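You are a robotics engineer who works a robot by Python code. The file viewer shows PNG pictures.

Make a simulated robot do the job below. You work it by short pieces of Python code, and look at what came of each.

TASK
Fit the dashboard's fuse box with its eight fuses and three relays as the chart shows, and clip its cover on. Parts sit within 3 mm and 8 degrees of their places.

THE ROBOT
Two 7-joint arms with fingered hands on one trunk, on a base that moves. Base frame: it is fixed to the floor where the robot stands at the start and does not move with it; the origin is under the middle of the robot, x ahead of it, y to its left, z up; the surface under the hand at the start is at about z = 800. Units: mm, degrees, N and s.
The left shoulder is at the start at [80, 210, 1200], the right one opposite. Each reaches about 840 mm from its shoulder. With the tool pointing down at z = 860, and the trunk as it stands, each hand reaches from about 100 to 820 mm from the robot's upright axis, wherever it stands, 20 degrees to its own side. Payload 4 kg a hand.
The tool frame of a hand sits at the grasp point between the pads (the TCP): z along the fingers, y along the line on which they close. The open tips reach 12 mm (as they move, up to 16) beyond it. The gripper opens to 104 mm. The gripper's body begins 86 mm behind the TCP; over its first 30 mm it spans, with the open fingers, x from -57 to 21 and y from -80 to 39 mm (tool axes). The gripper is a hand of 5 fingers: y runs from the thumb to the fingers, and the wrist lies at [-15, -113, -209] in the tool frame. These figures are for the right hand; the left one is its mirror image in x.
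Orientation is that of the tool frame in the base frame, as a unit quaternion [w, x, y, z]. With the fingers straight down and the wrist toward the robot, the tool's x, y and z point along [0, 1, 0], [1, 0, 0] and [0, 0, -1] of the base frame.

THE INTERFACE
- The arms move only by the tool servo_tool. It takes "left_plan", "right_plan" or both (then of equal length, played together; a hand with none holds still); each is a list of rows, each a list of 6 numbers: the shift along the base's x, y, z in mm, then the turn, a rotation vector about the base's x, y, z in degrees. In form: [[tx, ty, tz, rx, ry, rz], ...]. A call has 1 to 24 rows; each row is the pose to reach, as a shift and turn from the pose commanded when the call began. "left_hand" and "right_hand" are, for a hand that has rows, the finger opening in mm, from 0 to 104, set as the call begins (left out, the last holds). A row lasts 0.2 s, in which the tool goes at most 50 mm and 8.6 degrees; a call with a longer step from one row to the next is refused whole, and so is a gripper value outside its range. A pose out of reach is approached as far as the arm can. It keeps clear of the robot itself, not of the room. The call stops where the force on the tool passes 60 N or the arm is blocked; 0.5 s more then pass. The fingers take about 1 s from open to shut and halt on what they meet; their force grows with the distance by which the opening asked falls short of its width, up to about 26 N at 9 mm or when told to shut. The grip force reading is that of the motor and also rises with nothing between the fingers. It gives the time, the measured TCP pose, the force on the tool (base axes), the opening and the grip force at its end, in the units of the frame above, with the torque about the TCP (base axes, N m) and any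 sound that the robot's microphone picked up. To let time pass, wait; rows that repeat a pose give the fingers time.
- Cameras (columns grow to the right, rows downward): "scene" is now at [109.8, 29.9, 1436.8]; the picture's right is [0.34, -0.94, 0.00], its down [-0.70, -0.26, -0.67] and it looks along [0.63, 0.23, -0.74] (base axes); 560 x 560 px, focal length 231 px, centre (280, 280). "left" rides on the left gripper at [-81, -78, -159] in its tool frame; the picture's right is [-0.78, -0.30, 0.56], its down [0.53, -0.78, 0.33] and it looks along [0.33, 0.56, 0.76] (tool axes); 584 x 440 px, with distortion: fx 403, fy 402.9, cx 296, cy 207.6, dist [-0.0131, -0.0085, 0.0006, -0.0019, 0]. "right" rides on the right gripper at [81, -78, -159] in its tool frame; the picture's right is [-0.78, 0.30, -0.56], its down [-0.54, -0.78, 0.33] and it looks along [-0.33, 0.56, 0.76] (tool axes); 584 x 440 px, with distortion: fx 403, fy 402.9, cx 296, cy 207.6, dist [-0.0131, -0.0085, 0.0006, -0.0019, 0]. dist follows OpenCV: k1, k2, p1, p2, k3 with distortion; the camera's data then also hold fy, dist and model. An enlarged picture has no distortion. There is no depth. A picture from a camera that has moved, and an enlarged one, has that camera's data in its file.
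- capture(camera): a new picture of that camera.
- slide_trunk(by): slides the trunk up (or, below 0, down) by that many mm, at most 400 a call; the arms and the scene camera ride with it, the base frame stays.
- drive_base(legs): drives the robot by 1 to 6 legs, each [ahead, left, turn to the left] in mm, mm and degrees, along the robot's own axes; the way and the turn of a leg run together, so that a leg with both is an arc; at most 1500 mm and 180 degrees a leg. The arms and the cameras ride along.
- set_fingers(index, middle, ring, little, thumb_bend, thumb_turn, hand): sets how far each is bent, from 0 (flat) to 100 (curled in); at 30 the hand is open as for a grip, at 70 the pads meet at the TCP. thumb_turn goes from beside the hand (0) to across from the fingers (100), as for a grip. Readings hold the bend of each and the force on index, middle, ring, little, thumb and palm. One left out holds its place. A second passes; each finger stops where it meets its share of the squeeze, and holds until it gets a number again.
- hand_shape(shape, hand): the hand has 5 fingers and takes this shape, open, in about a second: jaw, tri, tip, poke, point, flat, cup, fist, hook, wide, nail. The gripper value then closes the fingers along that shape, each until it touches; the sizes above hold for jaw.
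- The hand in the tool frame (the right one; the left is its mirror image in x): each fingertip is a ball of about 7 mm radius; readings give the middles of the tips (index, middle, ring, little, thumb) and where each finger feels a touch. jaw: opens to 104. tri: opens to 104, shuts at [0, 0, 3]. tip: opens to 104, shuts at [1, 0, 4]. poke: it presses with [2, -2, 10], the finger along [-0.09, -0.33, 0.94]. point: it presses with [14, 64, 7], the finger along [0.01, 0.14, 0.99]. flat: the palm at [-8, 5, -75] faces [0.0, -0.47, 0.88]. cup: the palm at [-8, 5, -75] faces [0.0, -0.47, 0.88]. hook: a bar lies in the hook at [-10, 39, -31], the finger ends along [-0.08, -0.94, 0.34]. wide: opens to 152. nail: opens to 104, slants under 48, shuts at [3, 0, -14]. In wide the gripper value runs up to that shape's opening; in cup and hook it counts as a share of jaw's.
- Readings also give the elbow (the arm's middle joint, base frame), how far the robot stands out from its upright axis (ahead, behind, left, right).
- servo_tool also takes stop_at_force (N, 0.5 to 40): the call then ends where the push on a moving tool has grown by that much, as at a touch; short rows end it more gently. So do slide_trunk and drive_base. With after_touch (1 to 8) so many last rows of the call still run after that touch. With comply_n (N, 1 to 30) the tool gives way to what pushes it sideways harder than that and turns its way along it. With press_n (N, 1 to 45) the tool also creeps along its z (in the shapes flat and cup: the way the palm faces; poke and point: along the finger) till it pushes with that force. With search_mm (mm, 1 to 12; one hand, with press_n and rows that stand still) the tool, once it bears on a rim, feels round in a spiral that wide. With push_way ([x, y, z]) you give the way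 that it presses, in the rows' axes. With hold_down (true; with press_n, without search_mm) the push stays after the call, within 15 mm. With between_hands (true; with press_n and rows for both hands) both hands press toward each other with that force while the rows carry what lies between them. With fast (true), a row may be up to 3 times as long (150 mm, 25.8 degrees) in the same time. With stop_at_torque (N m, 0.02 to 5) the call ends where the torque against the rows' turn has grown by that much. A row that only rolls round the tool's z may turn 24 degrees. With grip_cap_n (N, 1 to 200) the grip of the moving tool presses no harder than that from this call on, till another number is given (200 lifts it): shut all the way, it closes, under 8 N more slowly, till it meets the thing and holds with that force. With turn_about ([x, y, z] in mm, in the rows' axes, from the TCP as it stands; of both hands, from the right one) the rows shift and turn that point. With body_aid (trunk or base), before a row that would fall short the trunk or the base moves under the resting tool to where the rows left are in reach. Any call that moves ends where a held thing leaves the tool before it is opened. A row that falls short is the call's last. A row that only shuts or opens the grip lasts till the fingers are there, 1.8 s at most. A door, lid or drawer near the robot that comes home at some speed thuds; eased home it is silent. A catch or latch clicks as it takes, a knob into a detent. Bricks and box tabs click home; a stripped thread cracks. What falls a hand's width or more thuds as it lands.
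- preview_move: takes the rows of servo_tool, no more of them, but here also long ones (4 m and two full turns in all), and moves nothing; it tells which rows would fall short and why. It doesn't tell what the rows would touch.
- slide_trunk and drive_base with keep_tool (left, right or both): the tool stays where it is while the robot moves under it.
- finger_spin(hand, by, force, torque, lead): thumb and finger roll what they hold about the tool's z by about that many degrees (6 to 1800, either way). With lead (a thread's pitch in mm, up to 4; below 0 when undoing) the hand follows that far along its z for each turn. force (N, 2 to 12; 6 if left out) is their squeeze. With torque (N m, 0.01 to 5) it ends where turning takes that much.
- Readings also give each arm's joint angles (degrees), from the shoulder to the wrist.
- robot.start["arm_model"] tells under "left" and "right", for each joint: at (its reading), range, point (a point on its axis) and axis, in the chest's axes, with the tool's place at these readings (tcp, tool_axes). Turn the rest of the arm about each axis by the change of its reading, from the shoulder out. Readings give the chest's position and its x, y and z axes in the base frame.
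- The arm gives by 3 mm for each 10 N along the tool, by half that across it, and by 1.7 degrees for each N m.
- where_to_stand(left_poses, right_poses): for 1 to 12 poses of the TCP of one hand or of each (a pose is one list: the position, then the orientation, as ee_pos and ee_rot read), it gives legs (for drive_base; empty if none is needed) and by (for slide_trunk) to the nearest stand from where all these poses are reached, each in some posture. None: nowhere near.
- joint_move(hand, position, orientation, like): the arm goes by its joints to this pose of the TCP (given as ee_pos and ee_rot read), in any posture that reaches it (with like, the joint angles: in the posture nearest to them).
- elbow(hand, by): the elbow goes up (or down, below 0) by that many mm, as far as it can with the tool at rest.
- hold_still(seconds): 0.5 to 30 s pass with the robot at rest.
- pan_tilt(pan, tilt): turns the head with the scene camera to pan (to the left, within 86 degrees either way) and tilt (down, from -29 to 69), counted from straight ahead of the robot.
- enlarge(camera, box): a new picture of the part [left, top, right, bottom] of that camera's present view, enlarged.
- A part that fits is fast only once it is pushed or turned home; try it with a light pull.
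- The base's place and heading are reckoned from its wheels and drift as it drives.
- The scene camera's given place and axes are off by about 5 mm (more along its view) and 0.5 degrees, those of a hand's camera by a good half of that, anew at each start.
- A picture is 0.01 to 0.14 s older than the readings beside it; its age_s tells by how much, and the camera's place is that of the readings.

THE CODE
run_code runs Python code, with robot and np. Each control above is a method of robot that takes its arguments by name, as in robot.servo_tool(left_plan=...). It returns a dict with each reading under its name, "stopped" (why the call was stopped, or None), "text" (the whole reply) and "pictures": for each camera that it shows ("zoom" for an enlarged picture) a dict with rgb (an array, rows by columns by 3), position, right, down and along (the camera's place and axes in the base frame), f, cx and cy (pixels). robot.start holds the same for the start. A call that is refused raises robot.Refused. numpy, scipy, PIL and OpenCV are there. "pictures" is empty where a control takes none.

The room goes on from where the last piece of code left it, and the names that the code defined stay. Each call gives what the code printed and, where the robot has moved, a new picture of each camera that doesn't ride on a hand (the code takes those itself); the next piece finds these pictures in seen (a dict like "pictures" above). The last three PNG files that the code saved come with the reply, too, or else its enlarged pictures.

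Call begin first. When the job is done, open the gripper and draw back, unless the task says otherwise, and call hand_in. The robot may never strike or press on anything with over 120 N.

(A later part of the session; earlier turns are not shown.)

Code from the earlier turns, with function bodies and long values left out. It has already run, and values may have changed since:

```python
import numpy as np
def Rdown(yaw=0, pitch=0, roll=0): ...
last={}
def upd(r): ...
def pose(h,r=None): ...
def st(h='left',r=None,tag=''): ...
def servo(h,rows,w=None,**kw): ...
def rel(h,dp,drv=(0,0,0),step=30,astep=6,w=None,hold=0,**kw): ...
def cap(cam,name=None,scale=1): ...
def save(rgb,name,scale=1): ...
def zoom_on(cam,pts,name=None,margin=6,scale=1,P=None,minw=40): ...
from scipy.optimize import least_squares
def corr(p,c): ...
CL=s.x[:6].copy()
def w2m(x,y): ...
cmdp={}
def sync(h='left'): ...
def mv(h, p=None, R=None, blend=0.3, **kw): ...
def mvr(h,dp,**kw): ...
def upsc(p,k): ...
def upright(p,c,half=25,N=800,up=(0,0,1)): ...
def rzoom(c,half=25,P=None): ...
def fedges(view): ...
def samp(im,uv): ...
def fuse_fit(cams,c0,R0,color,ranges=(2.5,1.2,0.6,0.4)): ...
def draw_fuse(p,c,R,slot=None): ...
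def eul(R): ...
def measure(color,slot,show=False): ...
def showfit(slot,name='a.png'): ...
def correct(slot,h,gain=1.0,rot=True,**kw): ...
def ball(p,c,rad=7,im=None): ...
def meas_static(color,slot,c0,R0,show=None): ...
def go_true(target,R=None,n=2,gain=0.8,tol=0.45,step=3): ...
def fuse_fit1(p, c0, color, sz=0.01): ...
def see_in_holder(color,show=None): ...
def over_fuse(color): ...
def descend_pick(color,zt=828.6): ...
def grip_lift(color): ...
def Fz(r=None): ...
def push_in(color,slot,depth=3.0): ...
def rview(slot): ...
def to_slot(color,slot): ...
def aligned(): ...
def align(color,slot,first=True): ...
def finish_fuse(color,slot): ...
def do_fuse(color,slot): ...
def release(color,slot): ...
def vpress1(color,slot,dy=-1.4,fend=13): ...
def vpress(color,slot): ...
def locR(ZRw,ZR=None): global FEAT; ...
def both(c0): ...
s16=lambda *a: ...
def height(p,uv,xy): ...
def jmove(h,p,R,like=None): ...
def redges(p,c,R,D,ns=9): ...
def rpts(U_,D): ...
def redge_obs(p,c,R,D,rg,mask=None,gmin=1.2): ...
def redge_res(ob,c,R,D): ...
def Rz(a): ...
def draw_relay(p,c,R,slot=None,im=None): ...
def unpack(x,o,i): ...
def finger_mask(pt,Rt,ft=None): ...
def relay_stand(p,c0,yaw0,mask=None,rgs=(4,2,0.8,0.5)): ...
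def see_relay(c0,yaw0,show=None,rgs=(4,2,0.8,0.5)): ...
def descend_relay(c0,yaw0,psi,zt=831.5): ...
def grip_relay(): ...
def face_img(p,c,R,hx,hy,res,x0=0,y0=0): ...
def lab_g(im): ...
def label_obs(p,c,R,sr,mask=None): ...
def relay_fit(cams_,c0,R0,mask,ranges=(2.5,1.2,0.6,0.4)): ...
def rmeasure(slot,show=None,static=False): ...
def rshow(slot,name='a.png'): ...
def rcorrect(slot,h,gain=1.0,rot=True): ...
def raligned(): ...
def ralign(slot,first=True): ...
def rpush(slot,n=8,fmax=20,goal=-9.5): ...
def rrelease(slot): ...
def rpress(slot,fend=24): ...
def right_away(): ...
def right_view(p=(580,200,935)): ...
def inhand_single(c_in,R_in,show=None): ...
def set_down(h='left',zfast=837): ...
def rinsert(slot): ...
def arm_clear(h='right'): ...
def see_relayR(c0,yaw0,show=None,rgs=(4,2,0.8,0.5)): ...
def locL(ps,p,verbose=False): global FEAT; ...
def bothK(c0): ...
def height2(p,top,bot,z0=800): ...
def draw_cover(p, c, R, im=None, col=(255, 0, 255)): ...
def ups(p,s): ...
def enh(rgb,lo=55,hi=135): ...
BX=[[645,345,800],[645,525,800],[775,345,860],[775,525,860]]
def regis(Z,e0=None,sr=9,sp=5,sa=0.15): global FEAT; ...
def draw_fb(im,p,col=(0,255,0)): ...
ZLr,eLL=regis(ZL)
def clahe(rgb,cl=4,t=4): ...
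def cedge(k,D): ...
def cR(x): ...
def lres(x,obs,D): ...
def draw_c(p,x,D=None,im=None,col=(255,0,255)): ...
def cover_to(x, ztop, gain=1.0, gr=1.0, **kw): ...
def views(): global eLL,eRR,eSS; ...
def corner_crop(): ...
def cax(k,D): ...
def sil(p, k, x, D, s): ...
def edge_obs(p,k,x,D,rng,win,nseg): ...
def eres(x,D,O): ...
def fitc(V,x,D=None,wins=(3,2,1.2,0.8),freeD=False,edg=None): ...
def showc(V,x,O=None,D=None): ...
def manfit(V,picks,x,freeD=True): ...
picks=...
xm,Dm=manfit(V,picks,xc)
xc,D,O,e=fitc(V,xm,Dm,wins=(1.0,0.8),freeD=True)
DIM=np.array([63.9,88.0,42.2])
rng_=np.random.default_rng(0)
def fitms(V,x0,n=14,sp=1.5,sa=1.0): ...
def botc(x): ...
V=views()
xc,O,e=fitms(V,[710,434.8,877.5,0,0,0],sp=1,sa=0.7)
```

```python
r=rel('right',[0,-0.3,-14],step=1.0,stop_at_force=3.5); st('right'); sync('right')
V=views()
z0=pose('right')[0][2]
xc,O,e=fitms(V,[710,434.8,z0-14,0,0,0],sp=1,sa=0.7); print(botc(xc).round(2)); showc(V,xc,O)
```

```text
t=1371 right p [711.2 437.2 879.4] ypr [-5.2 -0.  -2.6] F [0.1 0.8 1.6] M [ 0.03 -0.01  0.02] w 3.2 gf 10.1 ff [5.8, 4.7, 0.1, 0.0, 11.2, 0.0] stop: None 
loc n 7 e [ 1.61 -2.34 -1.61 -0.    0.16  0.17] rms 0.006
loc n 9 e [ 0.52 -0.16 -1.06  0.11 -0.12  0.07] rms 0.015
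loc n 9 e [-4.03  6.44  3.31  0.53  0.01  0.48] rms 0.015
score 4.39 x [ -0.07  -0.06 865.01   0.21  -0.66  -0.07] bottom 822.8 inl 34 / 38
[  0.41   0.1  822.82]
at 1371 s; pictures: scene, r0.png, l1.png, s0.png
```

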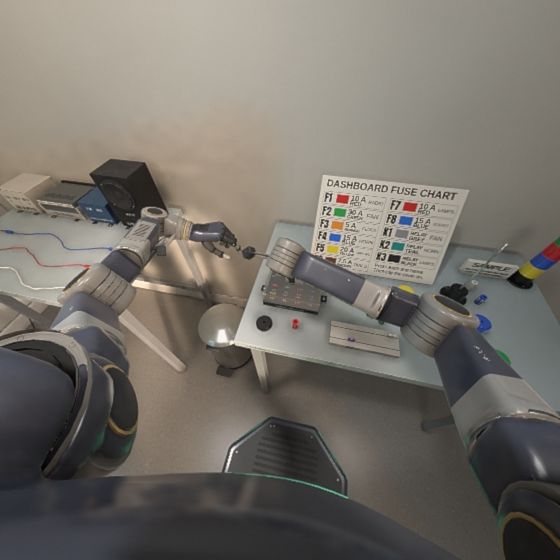

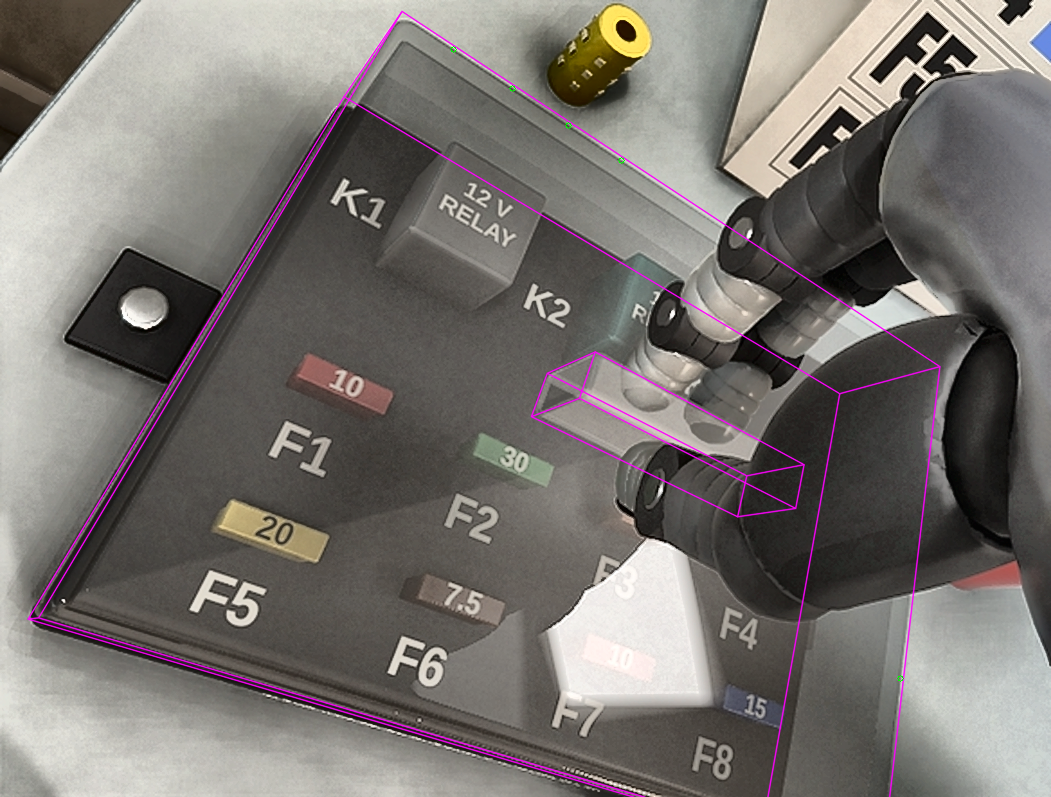

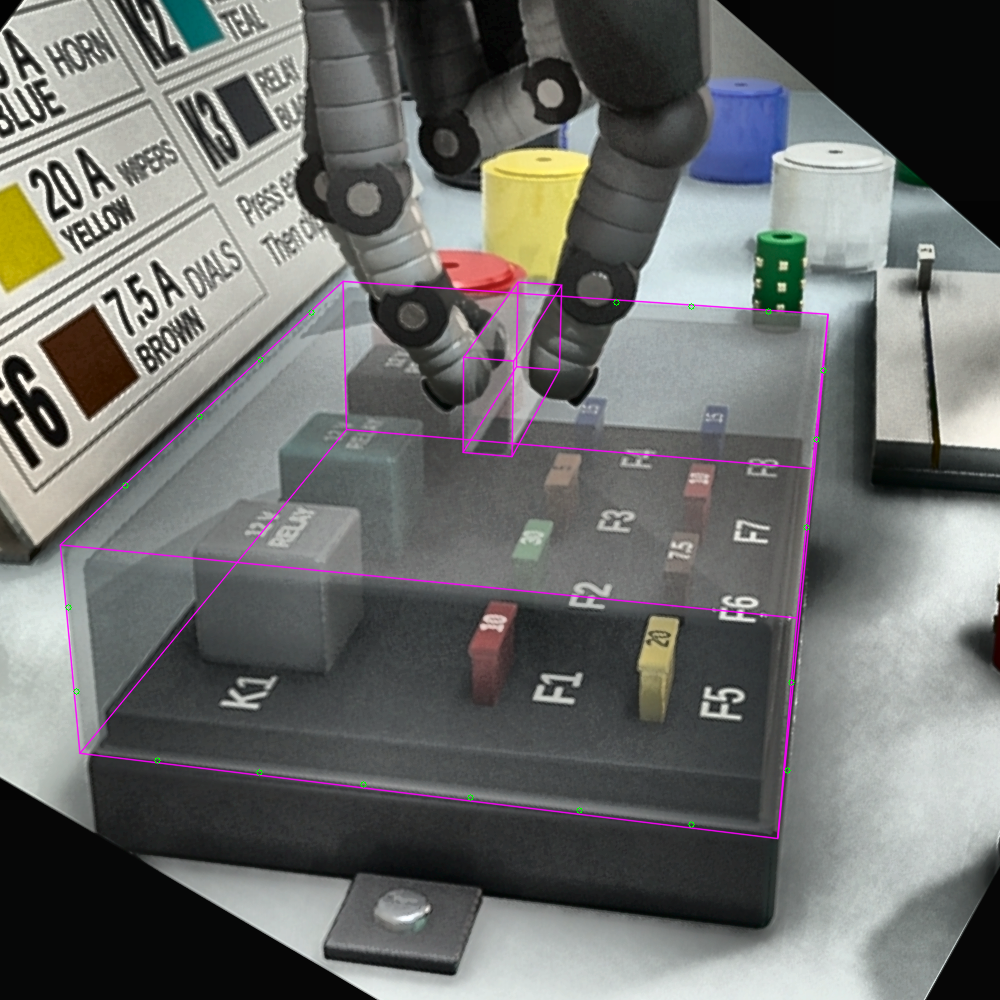

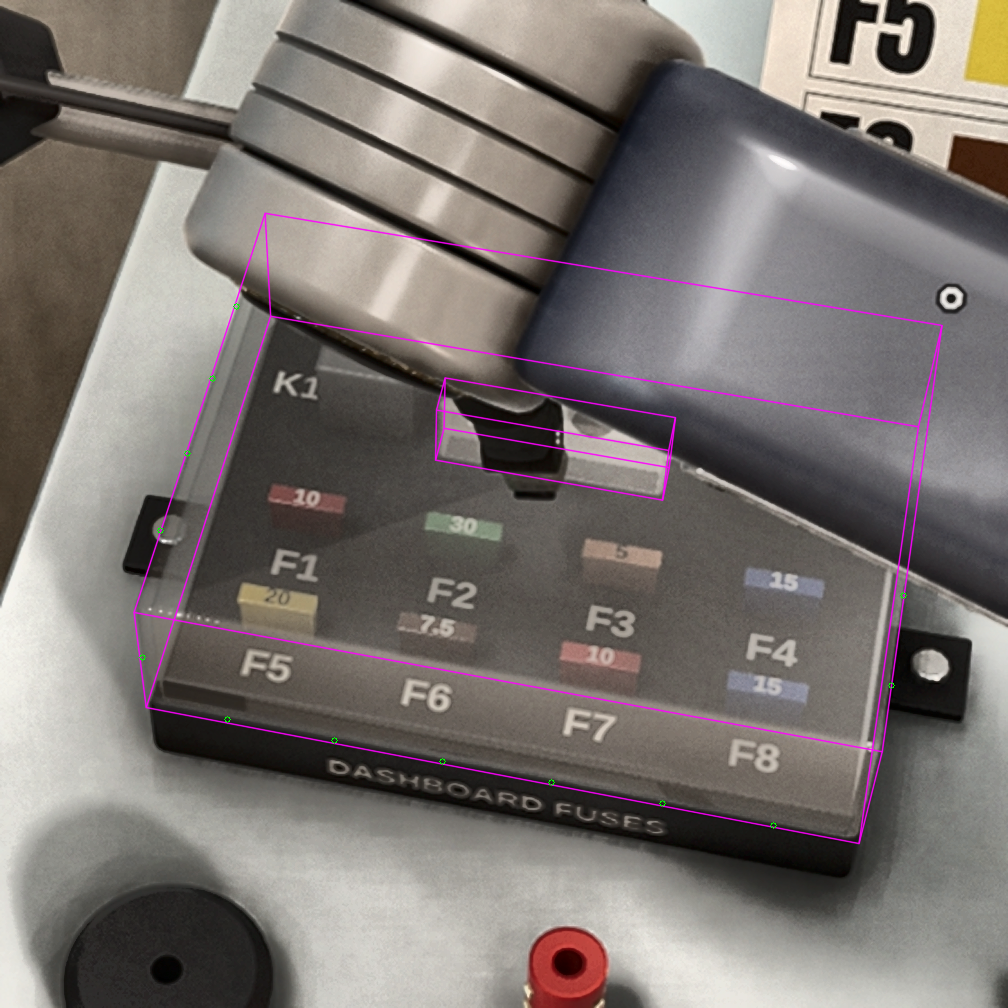

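```python
def snd(r):
    return [l for l in r['text'].split('\n') if 'sound' in l.lower() or 'click' in l.lower() or 'heard' in l.lower()]
clicked=False
for F in [7,14,22]:
    r=servo('right',[[0]*6]*8,press_n=F,push_way=[0,0,-1]); st('right',r); print(snd(r), r.get('right_mean force'), last['right_touch'])
    if snd(r): clicked=True; break
V=views()
xc,O,e=fitms(V,xc,n=6,sp=0.6,sa=0.5); print(botc(xc).round(2)); showc(V,xc,O)
```

```text
t=1373 right p [711.3 437.2 879.2] ypr [-5.2 -0.3 -2.7] F [0.2 0.4 5.9] M [ 0.03 -0.01  0.02] w 3.8 gf 10.2 ff [6.7, 5.3, 0.1, 0.0, 11.5, 0.0] stop: None 
['heard: snap'] [-0.03, 0.25, 5.18] [[7.6, 2.3, 4.0], [-8.6, 2.6, 4.7], None, None, [0.5, -8.5, 2.9]]
loc n 7 e [ 1.74 -2.3  -1.6   0.01  0.18  0.18] rms 0.008
loc n 9 e [ 0.48 -0.11 -1.03  0.11 -0.12  0.07] rms 0.016
loc n 9 e [-4.1   6.42  3.25  0.53  0.    0.49] rms 0.013
score 4.24 x [ -0.01  -0.11 865.45   0.23  -0.43  -0.11] bottom 823.3 inl 32 / 38
[  0.31   0.06 823.26]
at 1373 s; pictures: scene, r0.png, l1.png, s0.png
```

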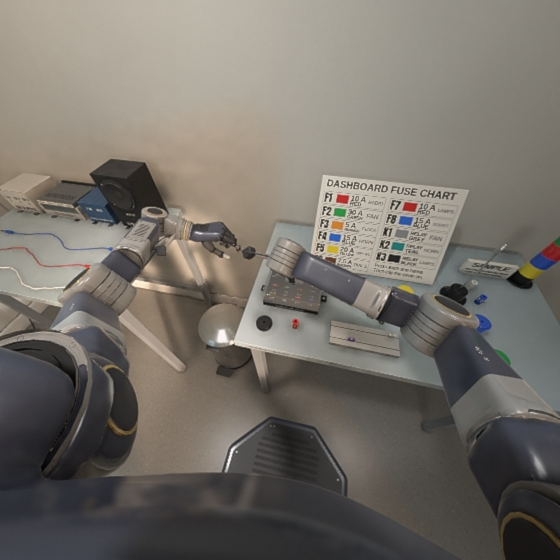

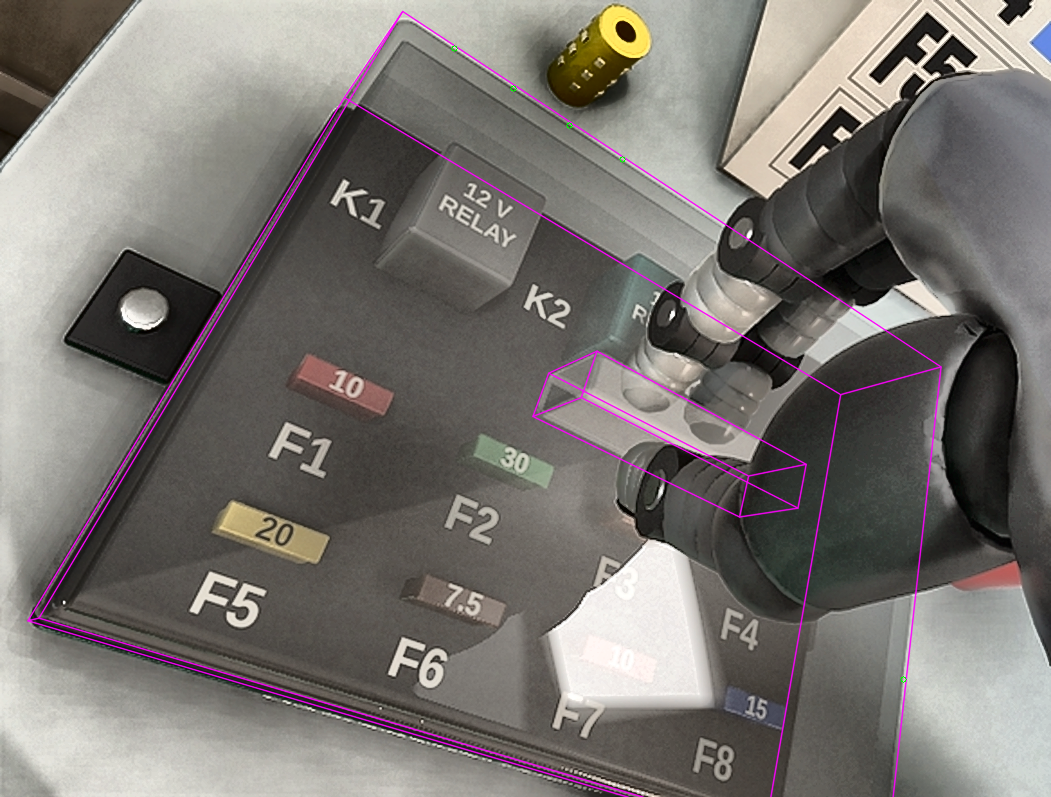

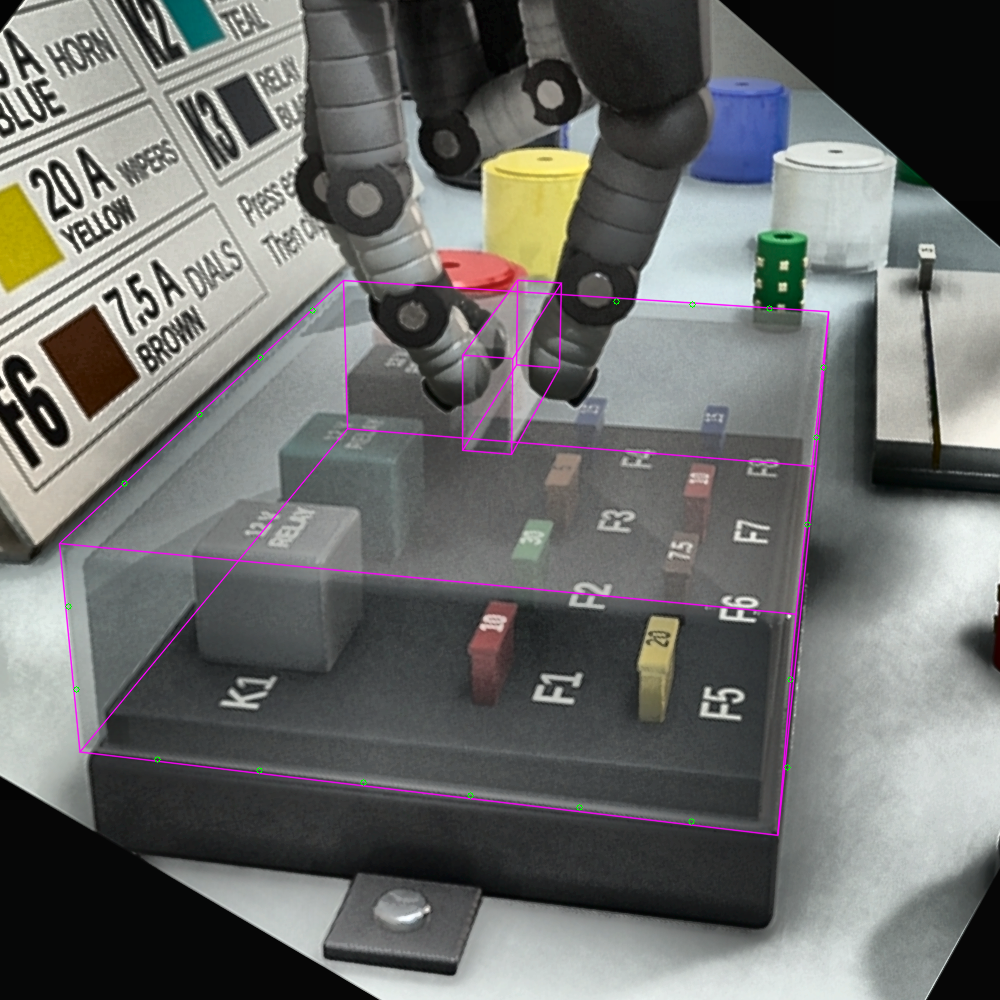

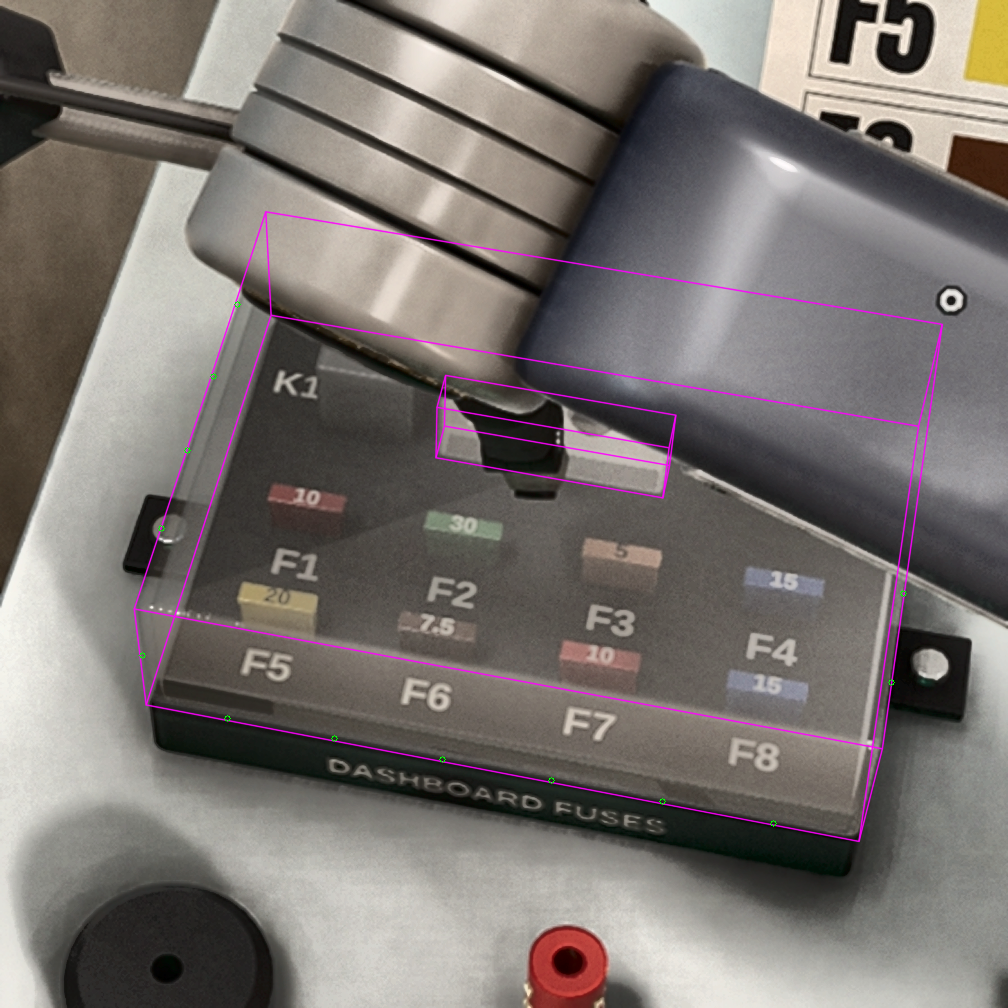

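```python
for i in range(8):
    r=servo('right',[[0,0,0.9,0,0,0]]*4); mf=r.get('right_mean force'); print(i,pose('right')[0].round(1),mf,snd(r))
    if mf[2]<-2.8 or snd(r): break
V=views()
xc2,O,e=fitms(V,xc,n=6,sp=0.6,sa=0.5); print(botc(xc2).round(2))
save(V[1]['rgb'],'l1.png')
```

```text
0 [711.5 437.2 879.2] [-0.5, -0.07, 5.04] []
1 [711.4 437.2 879.4] [0.31, 0.8, 3.51] []
2 [711.2 437.  879.5] [1.09, 1.93, 1.94] []
3 [711.  437.  879.8] [1.93, 2.24, 0.45] []
4 [711.4 437.1 879.9] [-0.08, 1.21, -1.68] []
5 [711.4 437.2 879.9] [-0.58, 0.96, -2.51] []
6 [711.5 437.1 880.3] [-1.16, 0.78, -5.34] []
loc n 7 e [ 1.27 -0.21 -1.43 -0.07  0.16  0.21] rms 0.006
loc n 9 e [ 0.42 -0.11 -1.02  0.11 -0.12  0.06] rms 0.014
loc n 9 e [-4.09  6.38  3.32  0.53  0.    0.48] rms 0.012
score 4.25 x [ -0.13  -0.1  865.45   0.23  -0.78   0.02] bottom 823.3 inl 32 / 38
[  0.45   0.07 823.26]
at 1380 s; pictures: scene, l1.png
```

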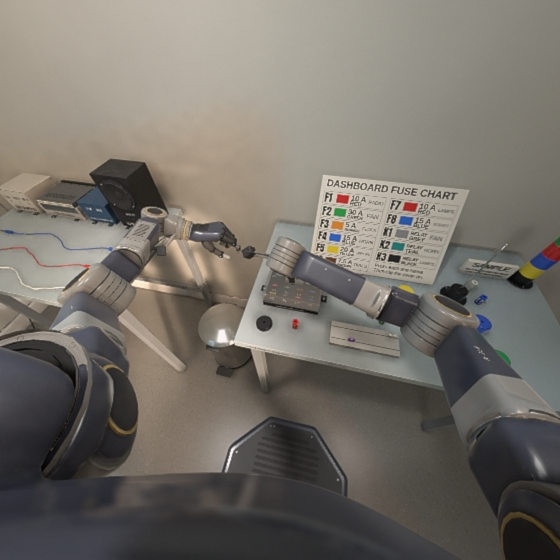

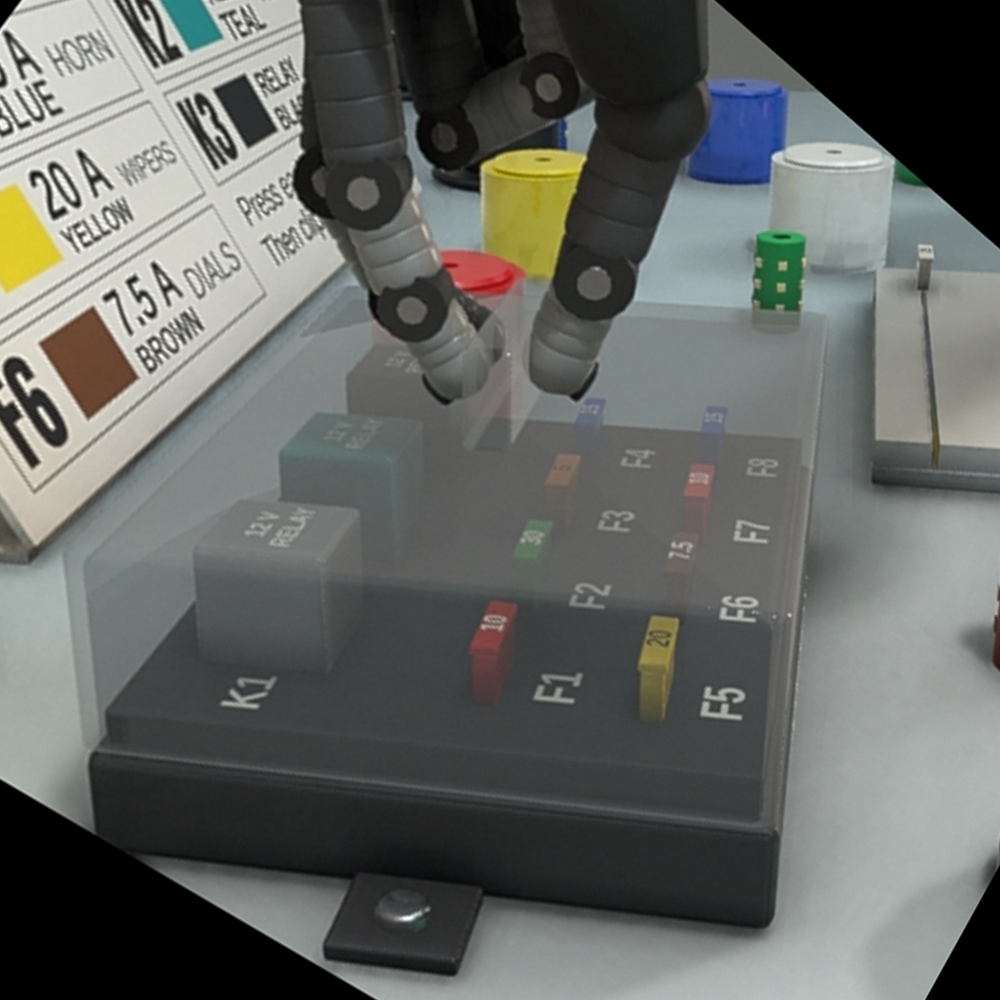

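```python
r=servo('right',[[0]*6]*10,press_n=10,push_way=[0,0,-1]); st('right',r); print(snd(r), r.get('right_mean force'))
r=servo('right',[[0,0,2.5,0,0,0]]*3); st('right',r); print(snd(r))
r=servo('right',[[0]*6]*4,w=40); st('right',r); print(snd(r))
sync('right'); p,R=cmdp['right']
r=mv('right',p+[0,0,35],R,step=5); print(snd(r))
r=mv('right',[690,400,1000],Rdown(0),step=15,astep=2); print(snd(r)); st('right')
r=mv('right',[540,180,1050],Rdown(0),step=20,w=80,grip_cap_n=200); print(snd(r)); st('right')
PL=corr(cap('left'),CL); box=BX+[[645,525,900],[775,345,900],[645,345,900],[775,525,900]]
ZL=corr(zoom_on('left',box,P=PL),CL); ZLr,eLL=regis(ZL,eLL,sr=4)
U=upright(ZLr,[710,450,840],half=105,N=1000); save(U['rgb'],'l1.png')
ZS=zoom_on('scene',box,'s0.png',scale=1.8)
Zc=zoom_on('scene',[[840,-15,800],[840,403,800],[1020,-15,1047],[1020,403,1047]],'s1.png',scale=1.6)
```

```text
t=1382 right p [711.9 436.4 878.1] ypr [-5.2 -0.5 -2.5] F [-1.7 -0.4  8.5] M [0.03 0.04 0.01] w 2.0 gf 10.0 ff [5.9, 5.1, 0.0, 0.1, 12.5, 0.1] stop: None 
[] [-1.37, -0.62, 8.18]
 t=1382 right p [711.8 436.2 878.6] ypr [-5.4 -0.3 -2.7] F [-0.9  1.1  4.1] M [ 0.01 -0.03  0.01] w 1.9 gf 9.7 ff [5.6, 5.1, 0.0, 0.1, 11.3, 0.0] stop: None 
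[]
 t=1386 right p [713.  435.5 880.1] ypr [-5.2 -0.3 -2.7] F [-0.2 -0.2  0.5] M [ 0.01 -0.    0.  ] w 37.6 gf 0.0 ff [0.1, 0.1, 0.0, 0.0, 0.0, 0.0] stop: None 
[]
[]
[]
 t=1390 right p [689.7 399.4 998.3] ypr [-0.2 -0.  -0.3] F [0.1 0.6 0. ] M [ 0.02 -0.02  0.01] w 37.6 gf 0.2 ff [0.1, 0.1, 0.0, 0.0, 0.1, 0.0] stop: None 
[]
 t=1394 right p [ 539.9  180.2 1047. ] ypr [-0.2 -0.  -0.3] F [ 0.5 -0.1 -0.1] M [-0.01 -0.01 -0.01] w 78.2 gf 0.1 ff [0.1, 0.0, 0.1, 0.0, 0.0, 0.0] stop: None 
loc n 9 e [ 1.55  0.41 -0.56  0.02 -0.12  0.1 ] rms 0.013
at 1394 s; pictures: scene, l1.png, s0.png, s1.png
```

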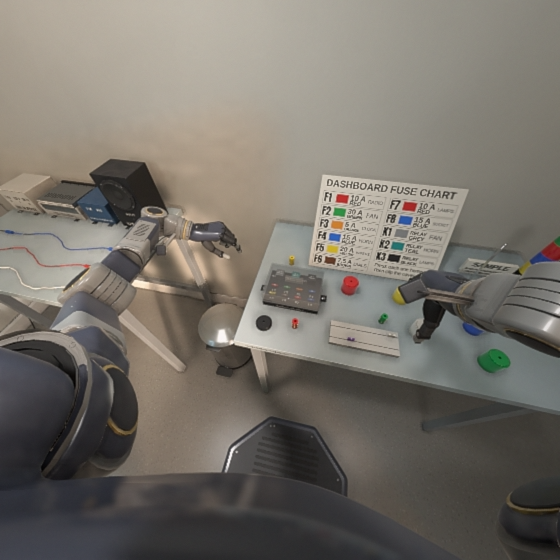

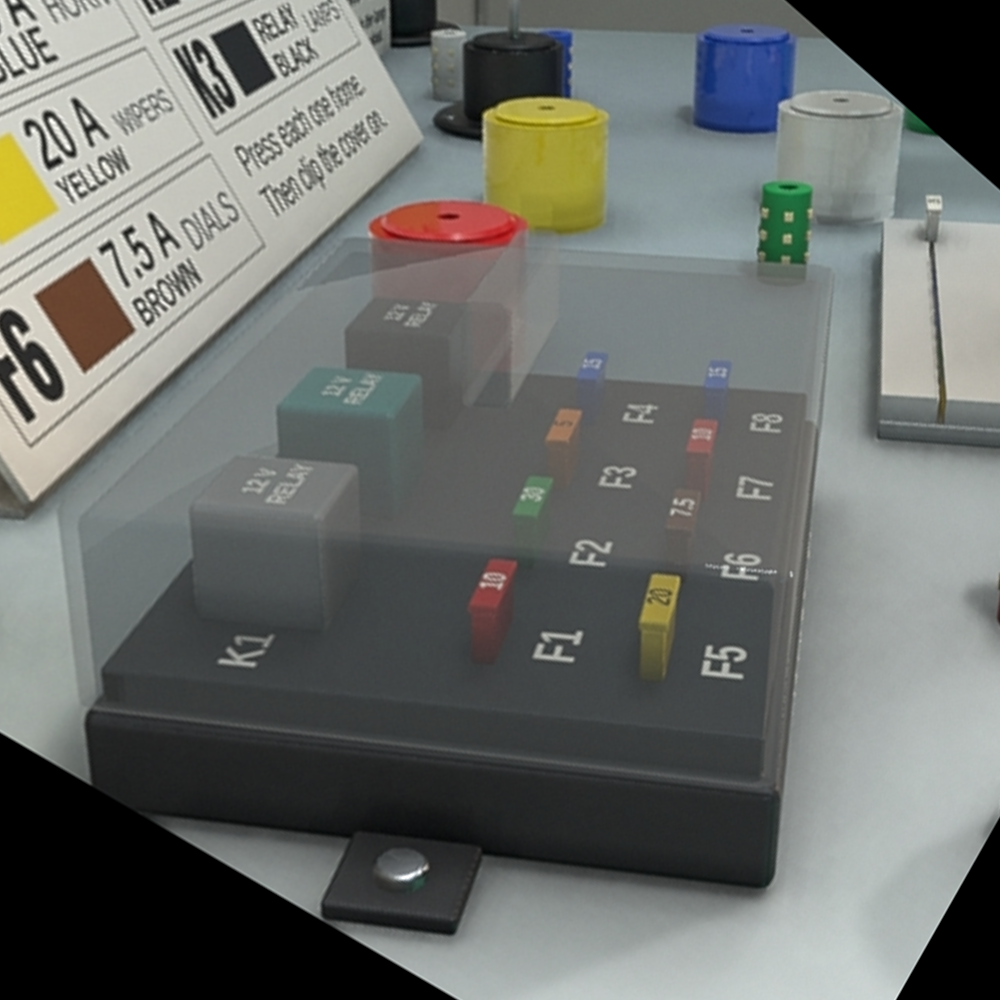

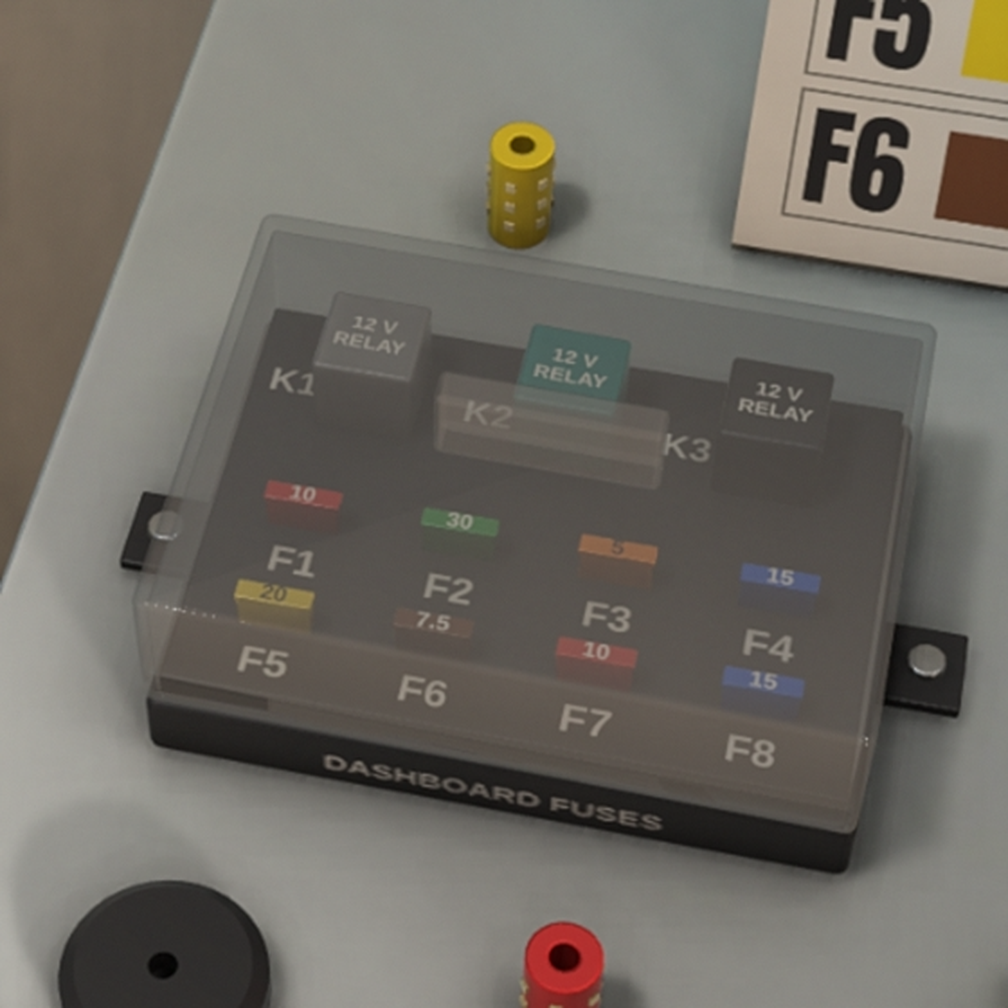

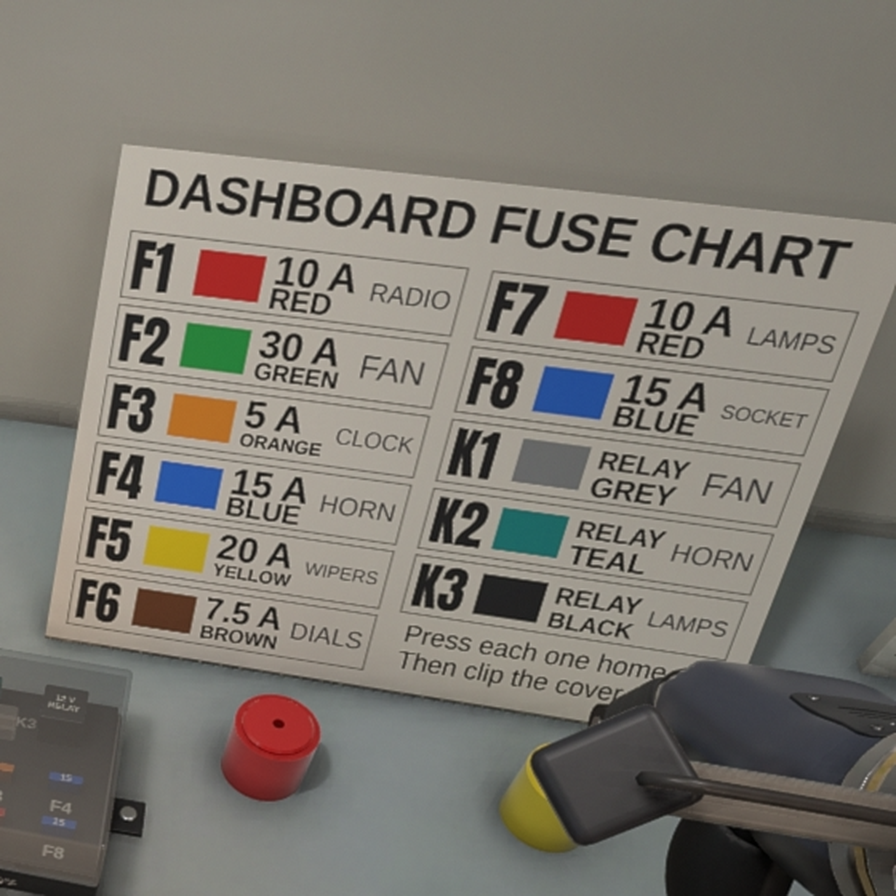

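```python
sync('left')
r=mv('left',[690,700,1000],Rdown(-45,-18),step=15,astep=4,w=80,grip_cap_n=200); print(snd(r))
r=mv('left',[540,740,1050],Rdown(-5,0),step=20,astep=5); print(snd(r)); st('left')
sync('right'); r=mv('right',[520,90,1080],Rdown(0),step=20); print(snd(r)); st('right')
upd(robot.pan_tilt(pan=-5,tilt=50))
Z=zoom_on('scene',[[515,560,800],[515,-100,800],[900,560,900],[900,-100,900]],'s0.png',scale=1.8)
```

```text
[]
[]
 t=1398 left p [ 539.9  741.1 1050.1] ypr [-4.7  0.1  0.3] F [0.6 0.2 0.4] M [-0.01  0.03 -0.01] w 78.8 gf 0.0 ff [0.0, 0.1, 0.0, 0.1, 0.1, 0.1] stop: None 
[]
 t=1400 right p [ 516.6   87.2 1077.2] ypr [0.1 0.  0.4] F [ 0.3  0.1 -0.1] M [-0.02 -0.02 -0.01] w 78.2 gf 0.0 ff [0.1, 0.0, 0.1, 0.1, 0.0, 0.1] stop: None
at 1401 s; pictures: scene, s0.png
```

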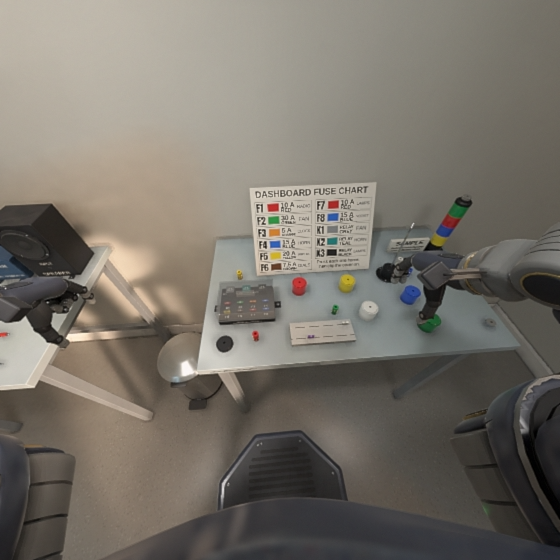

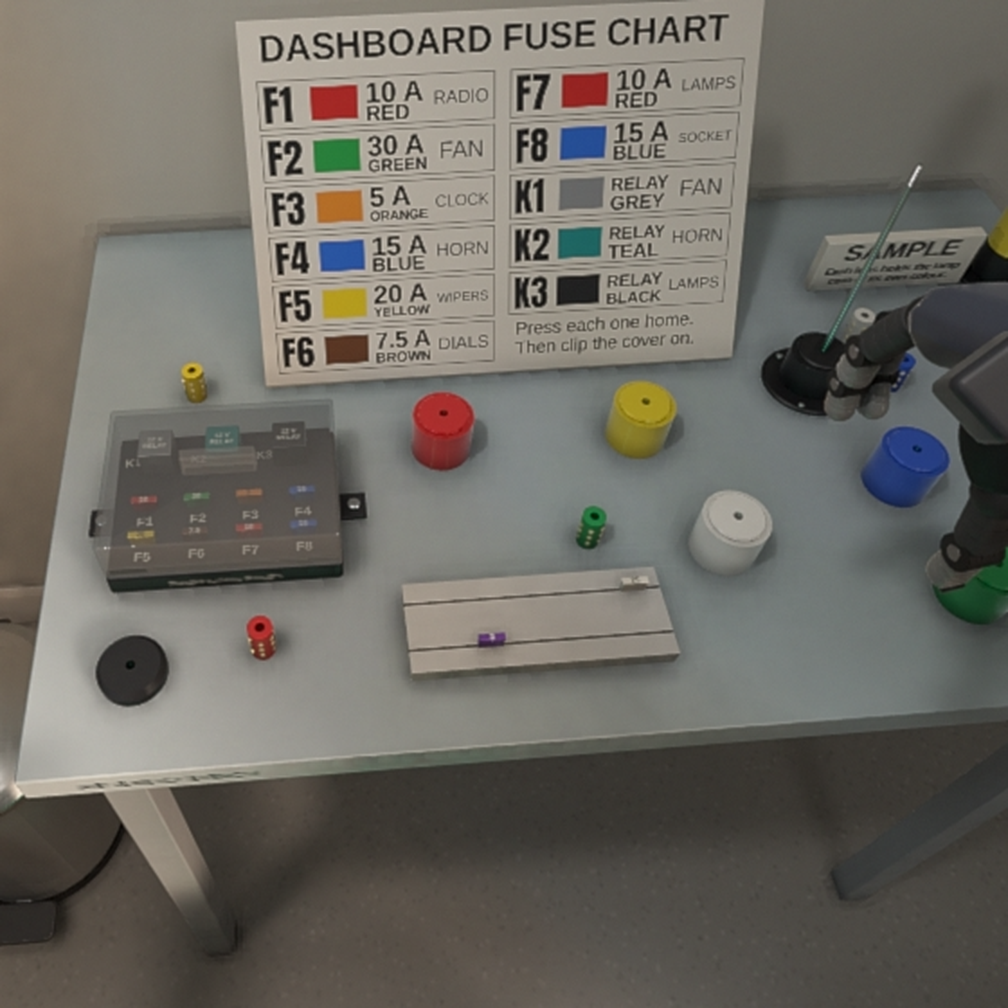

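Request:
hand_in()

```text
Handed in.
```

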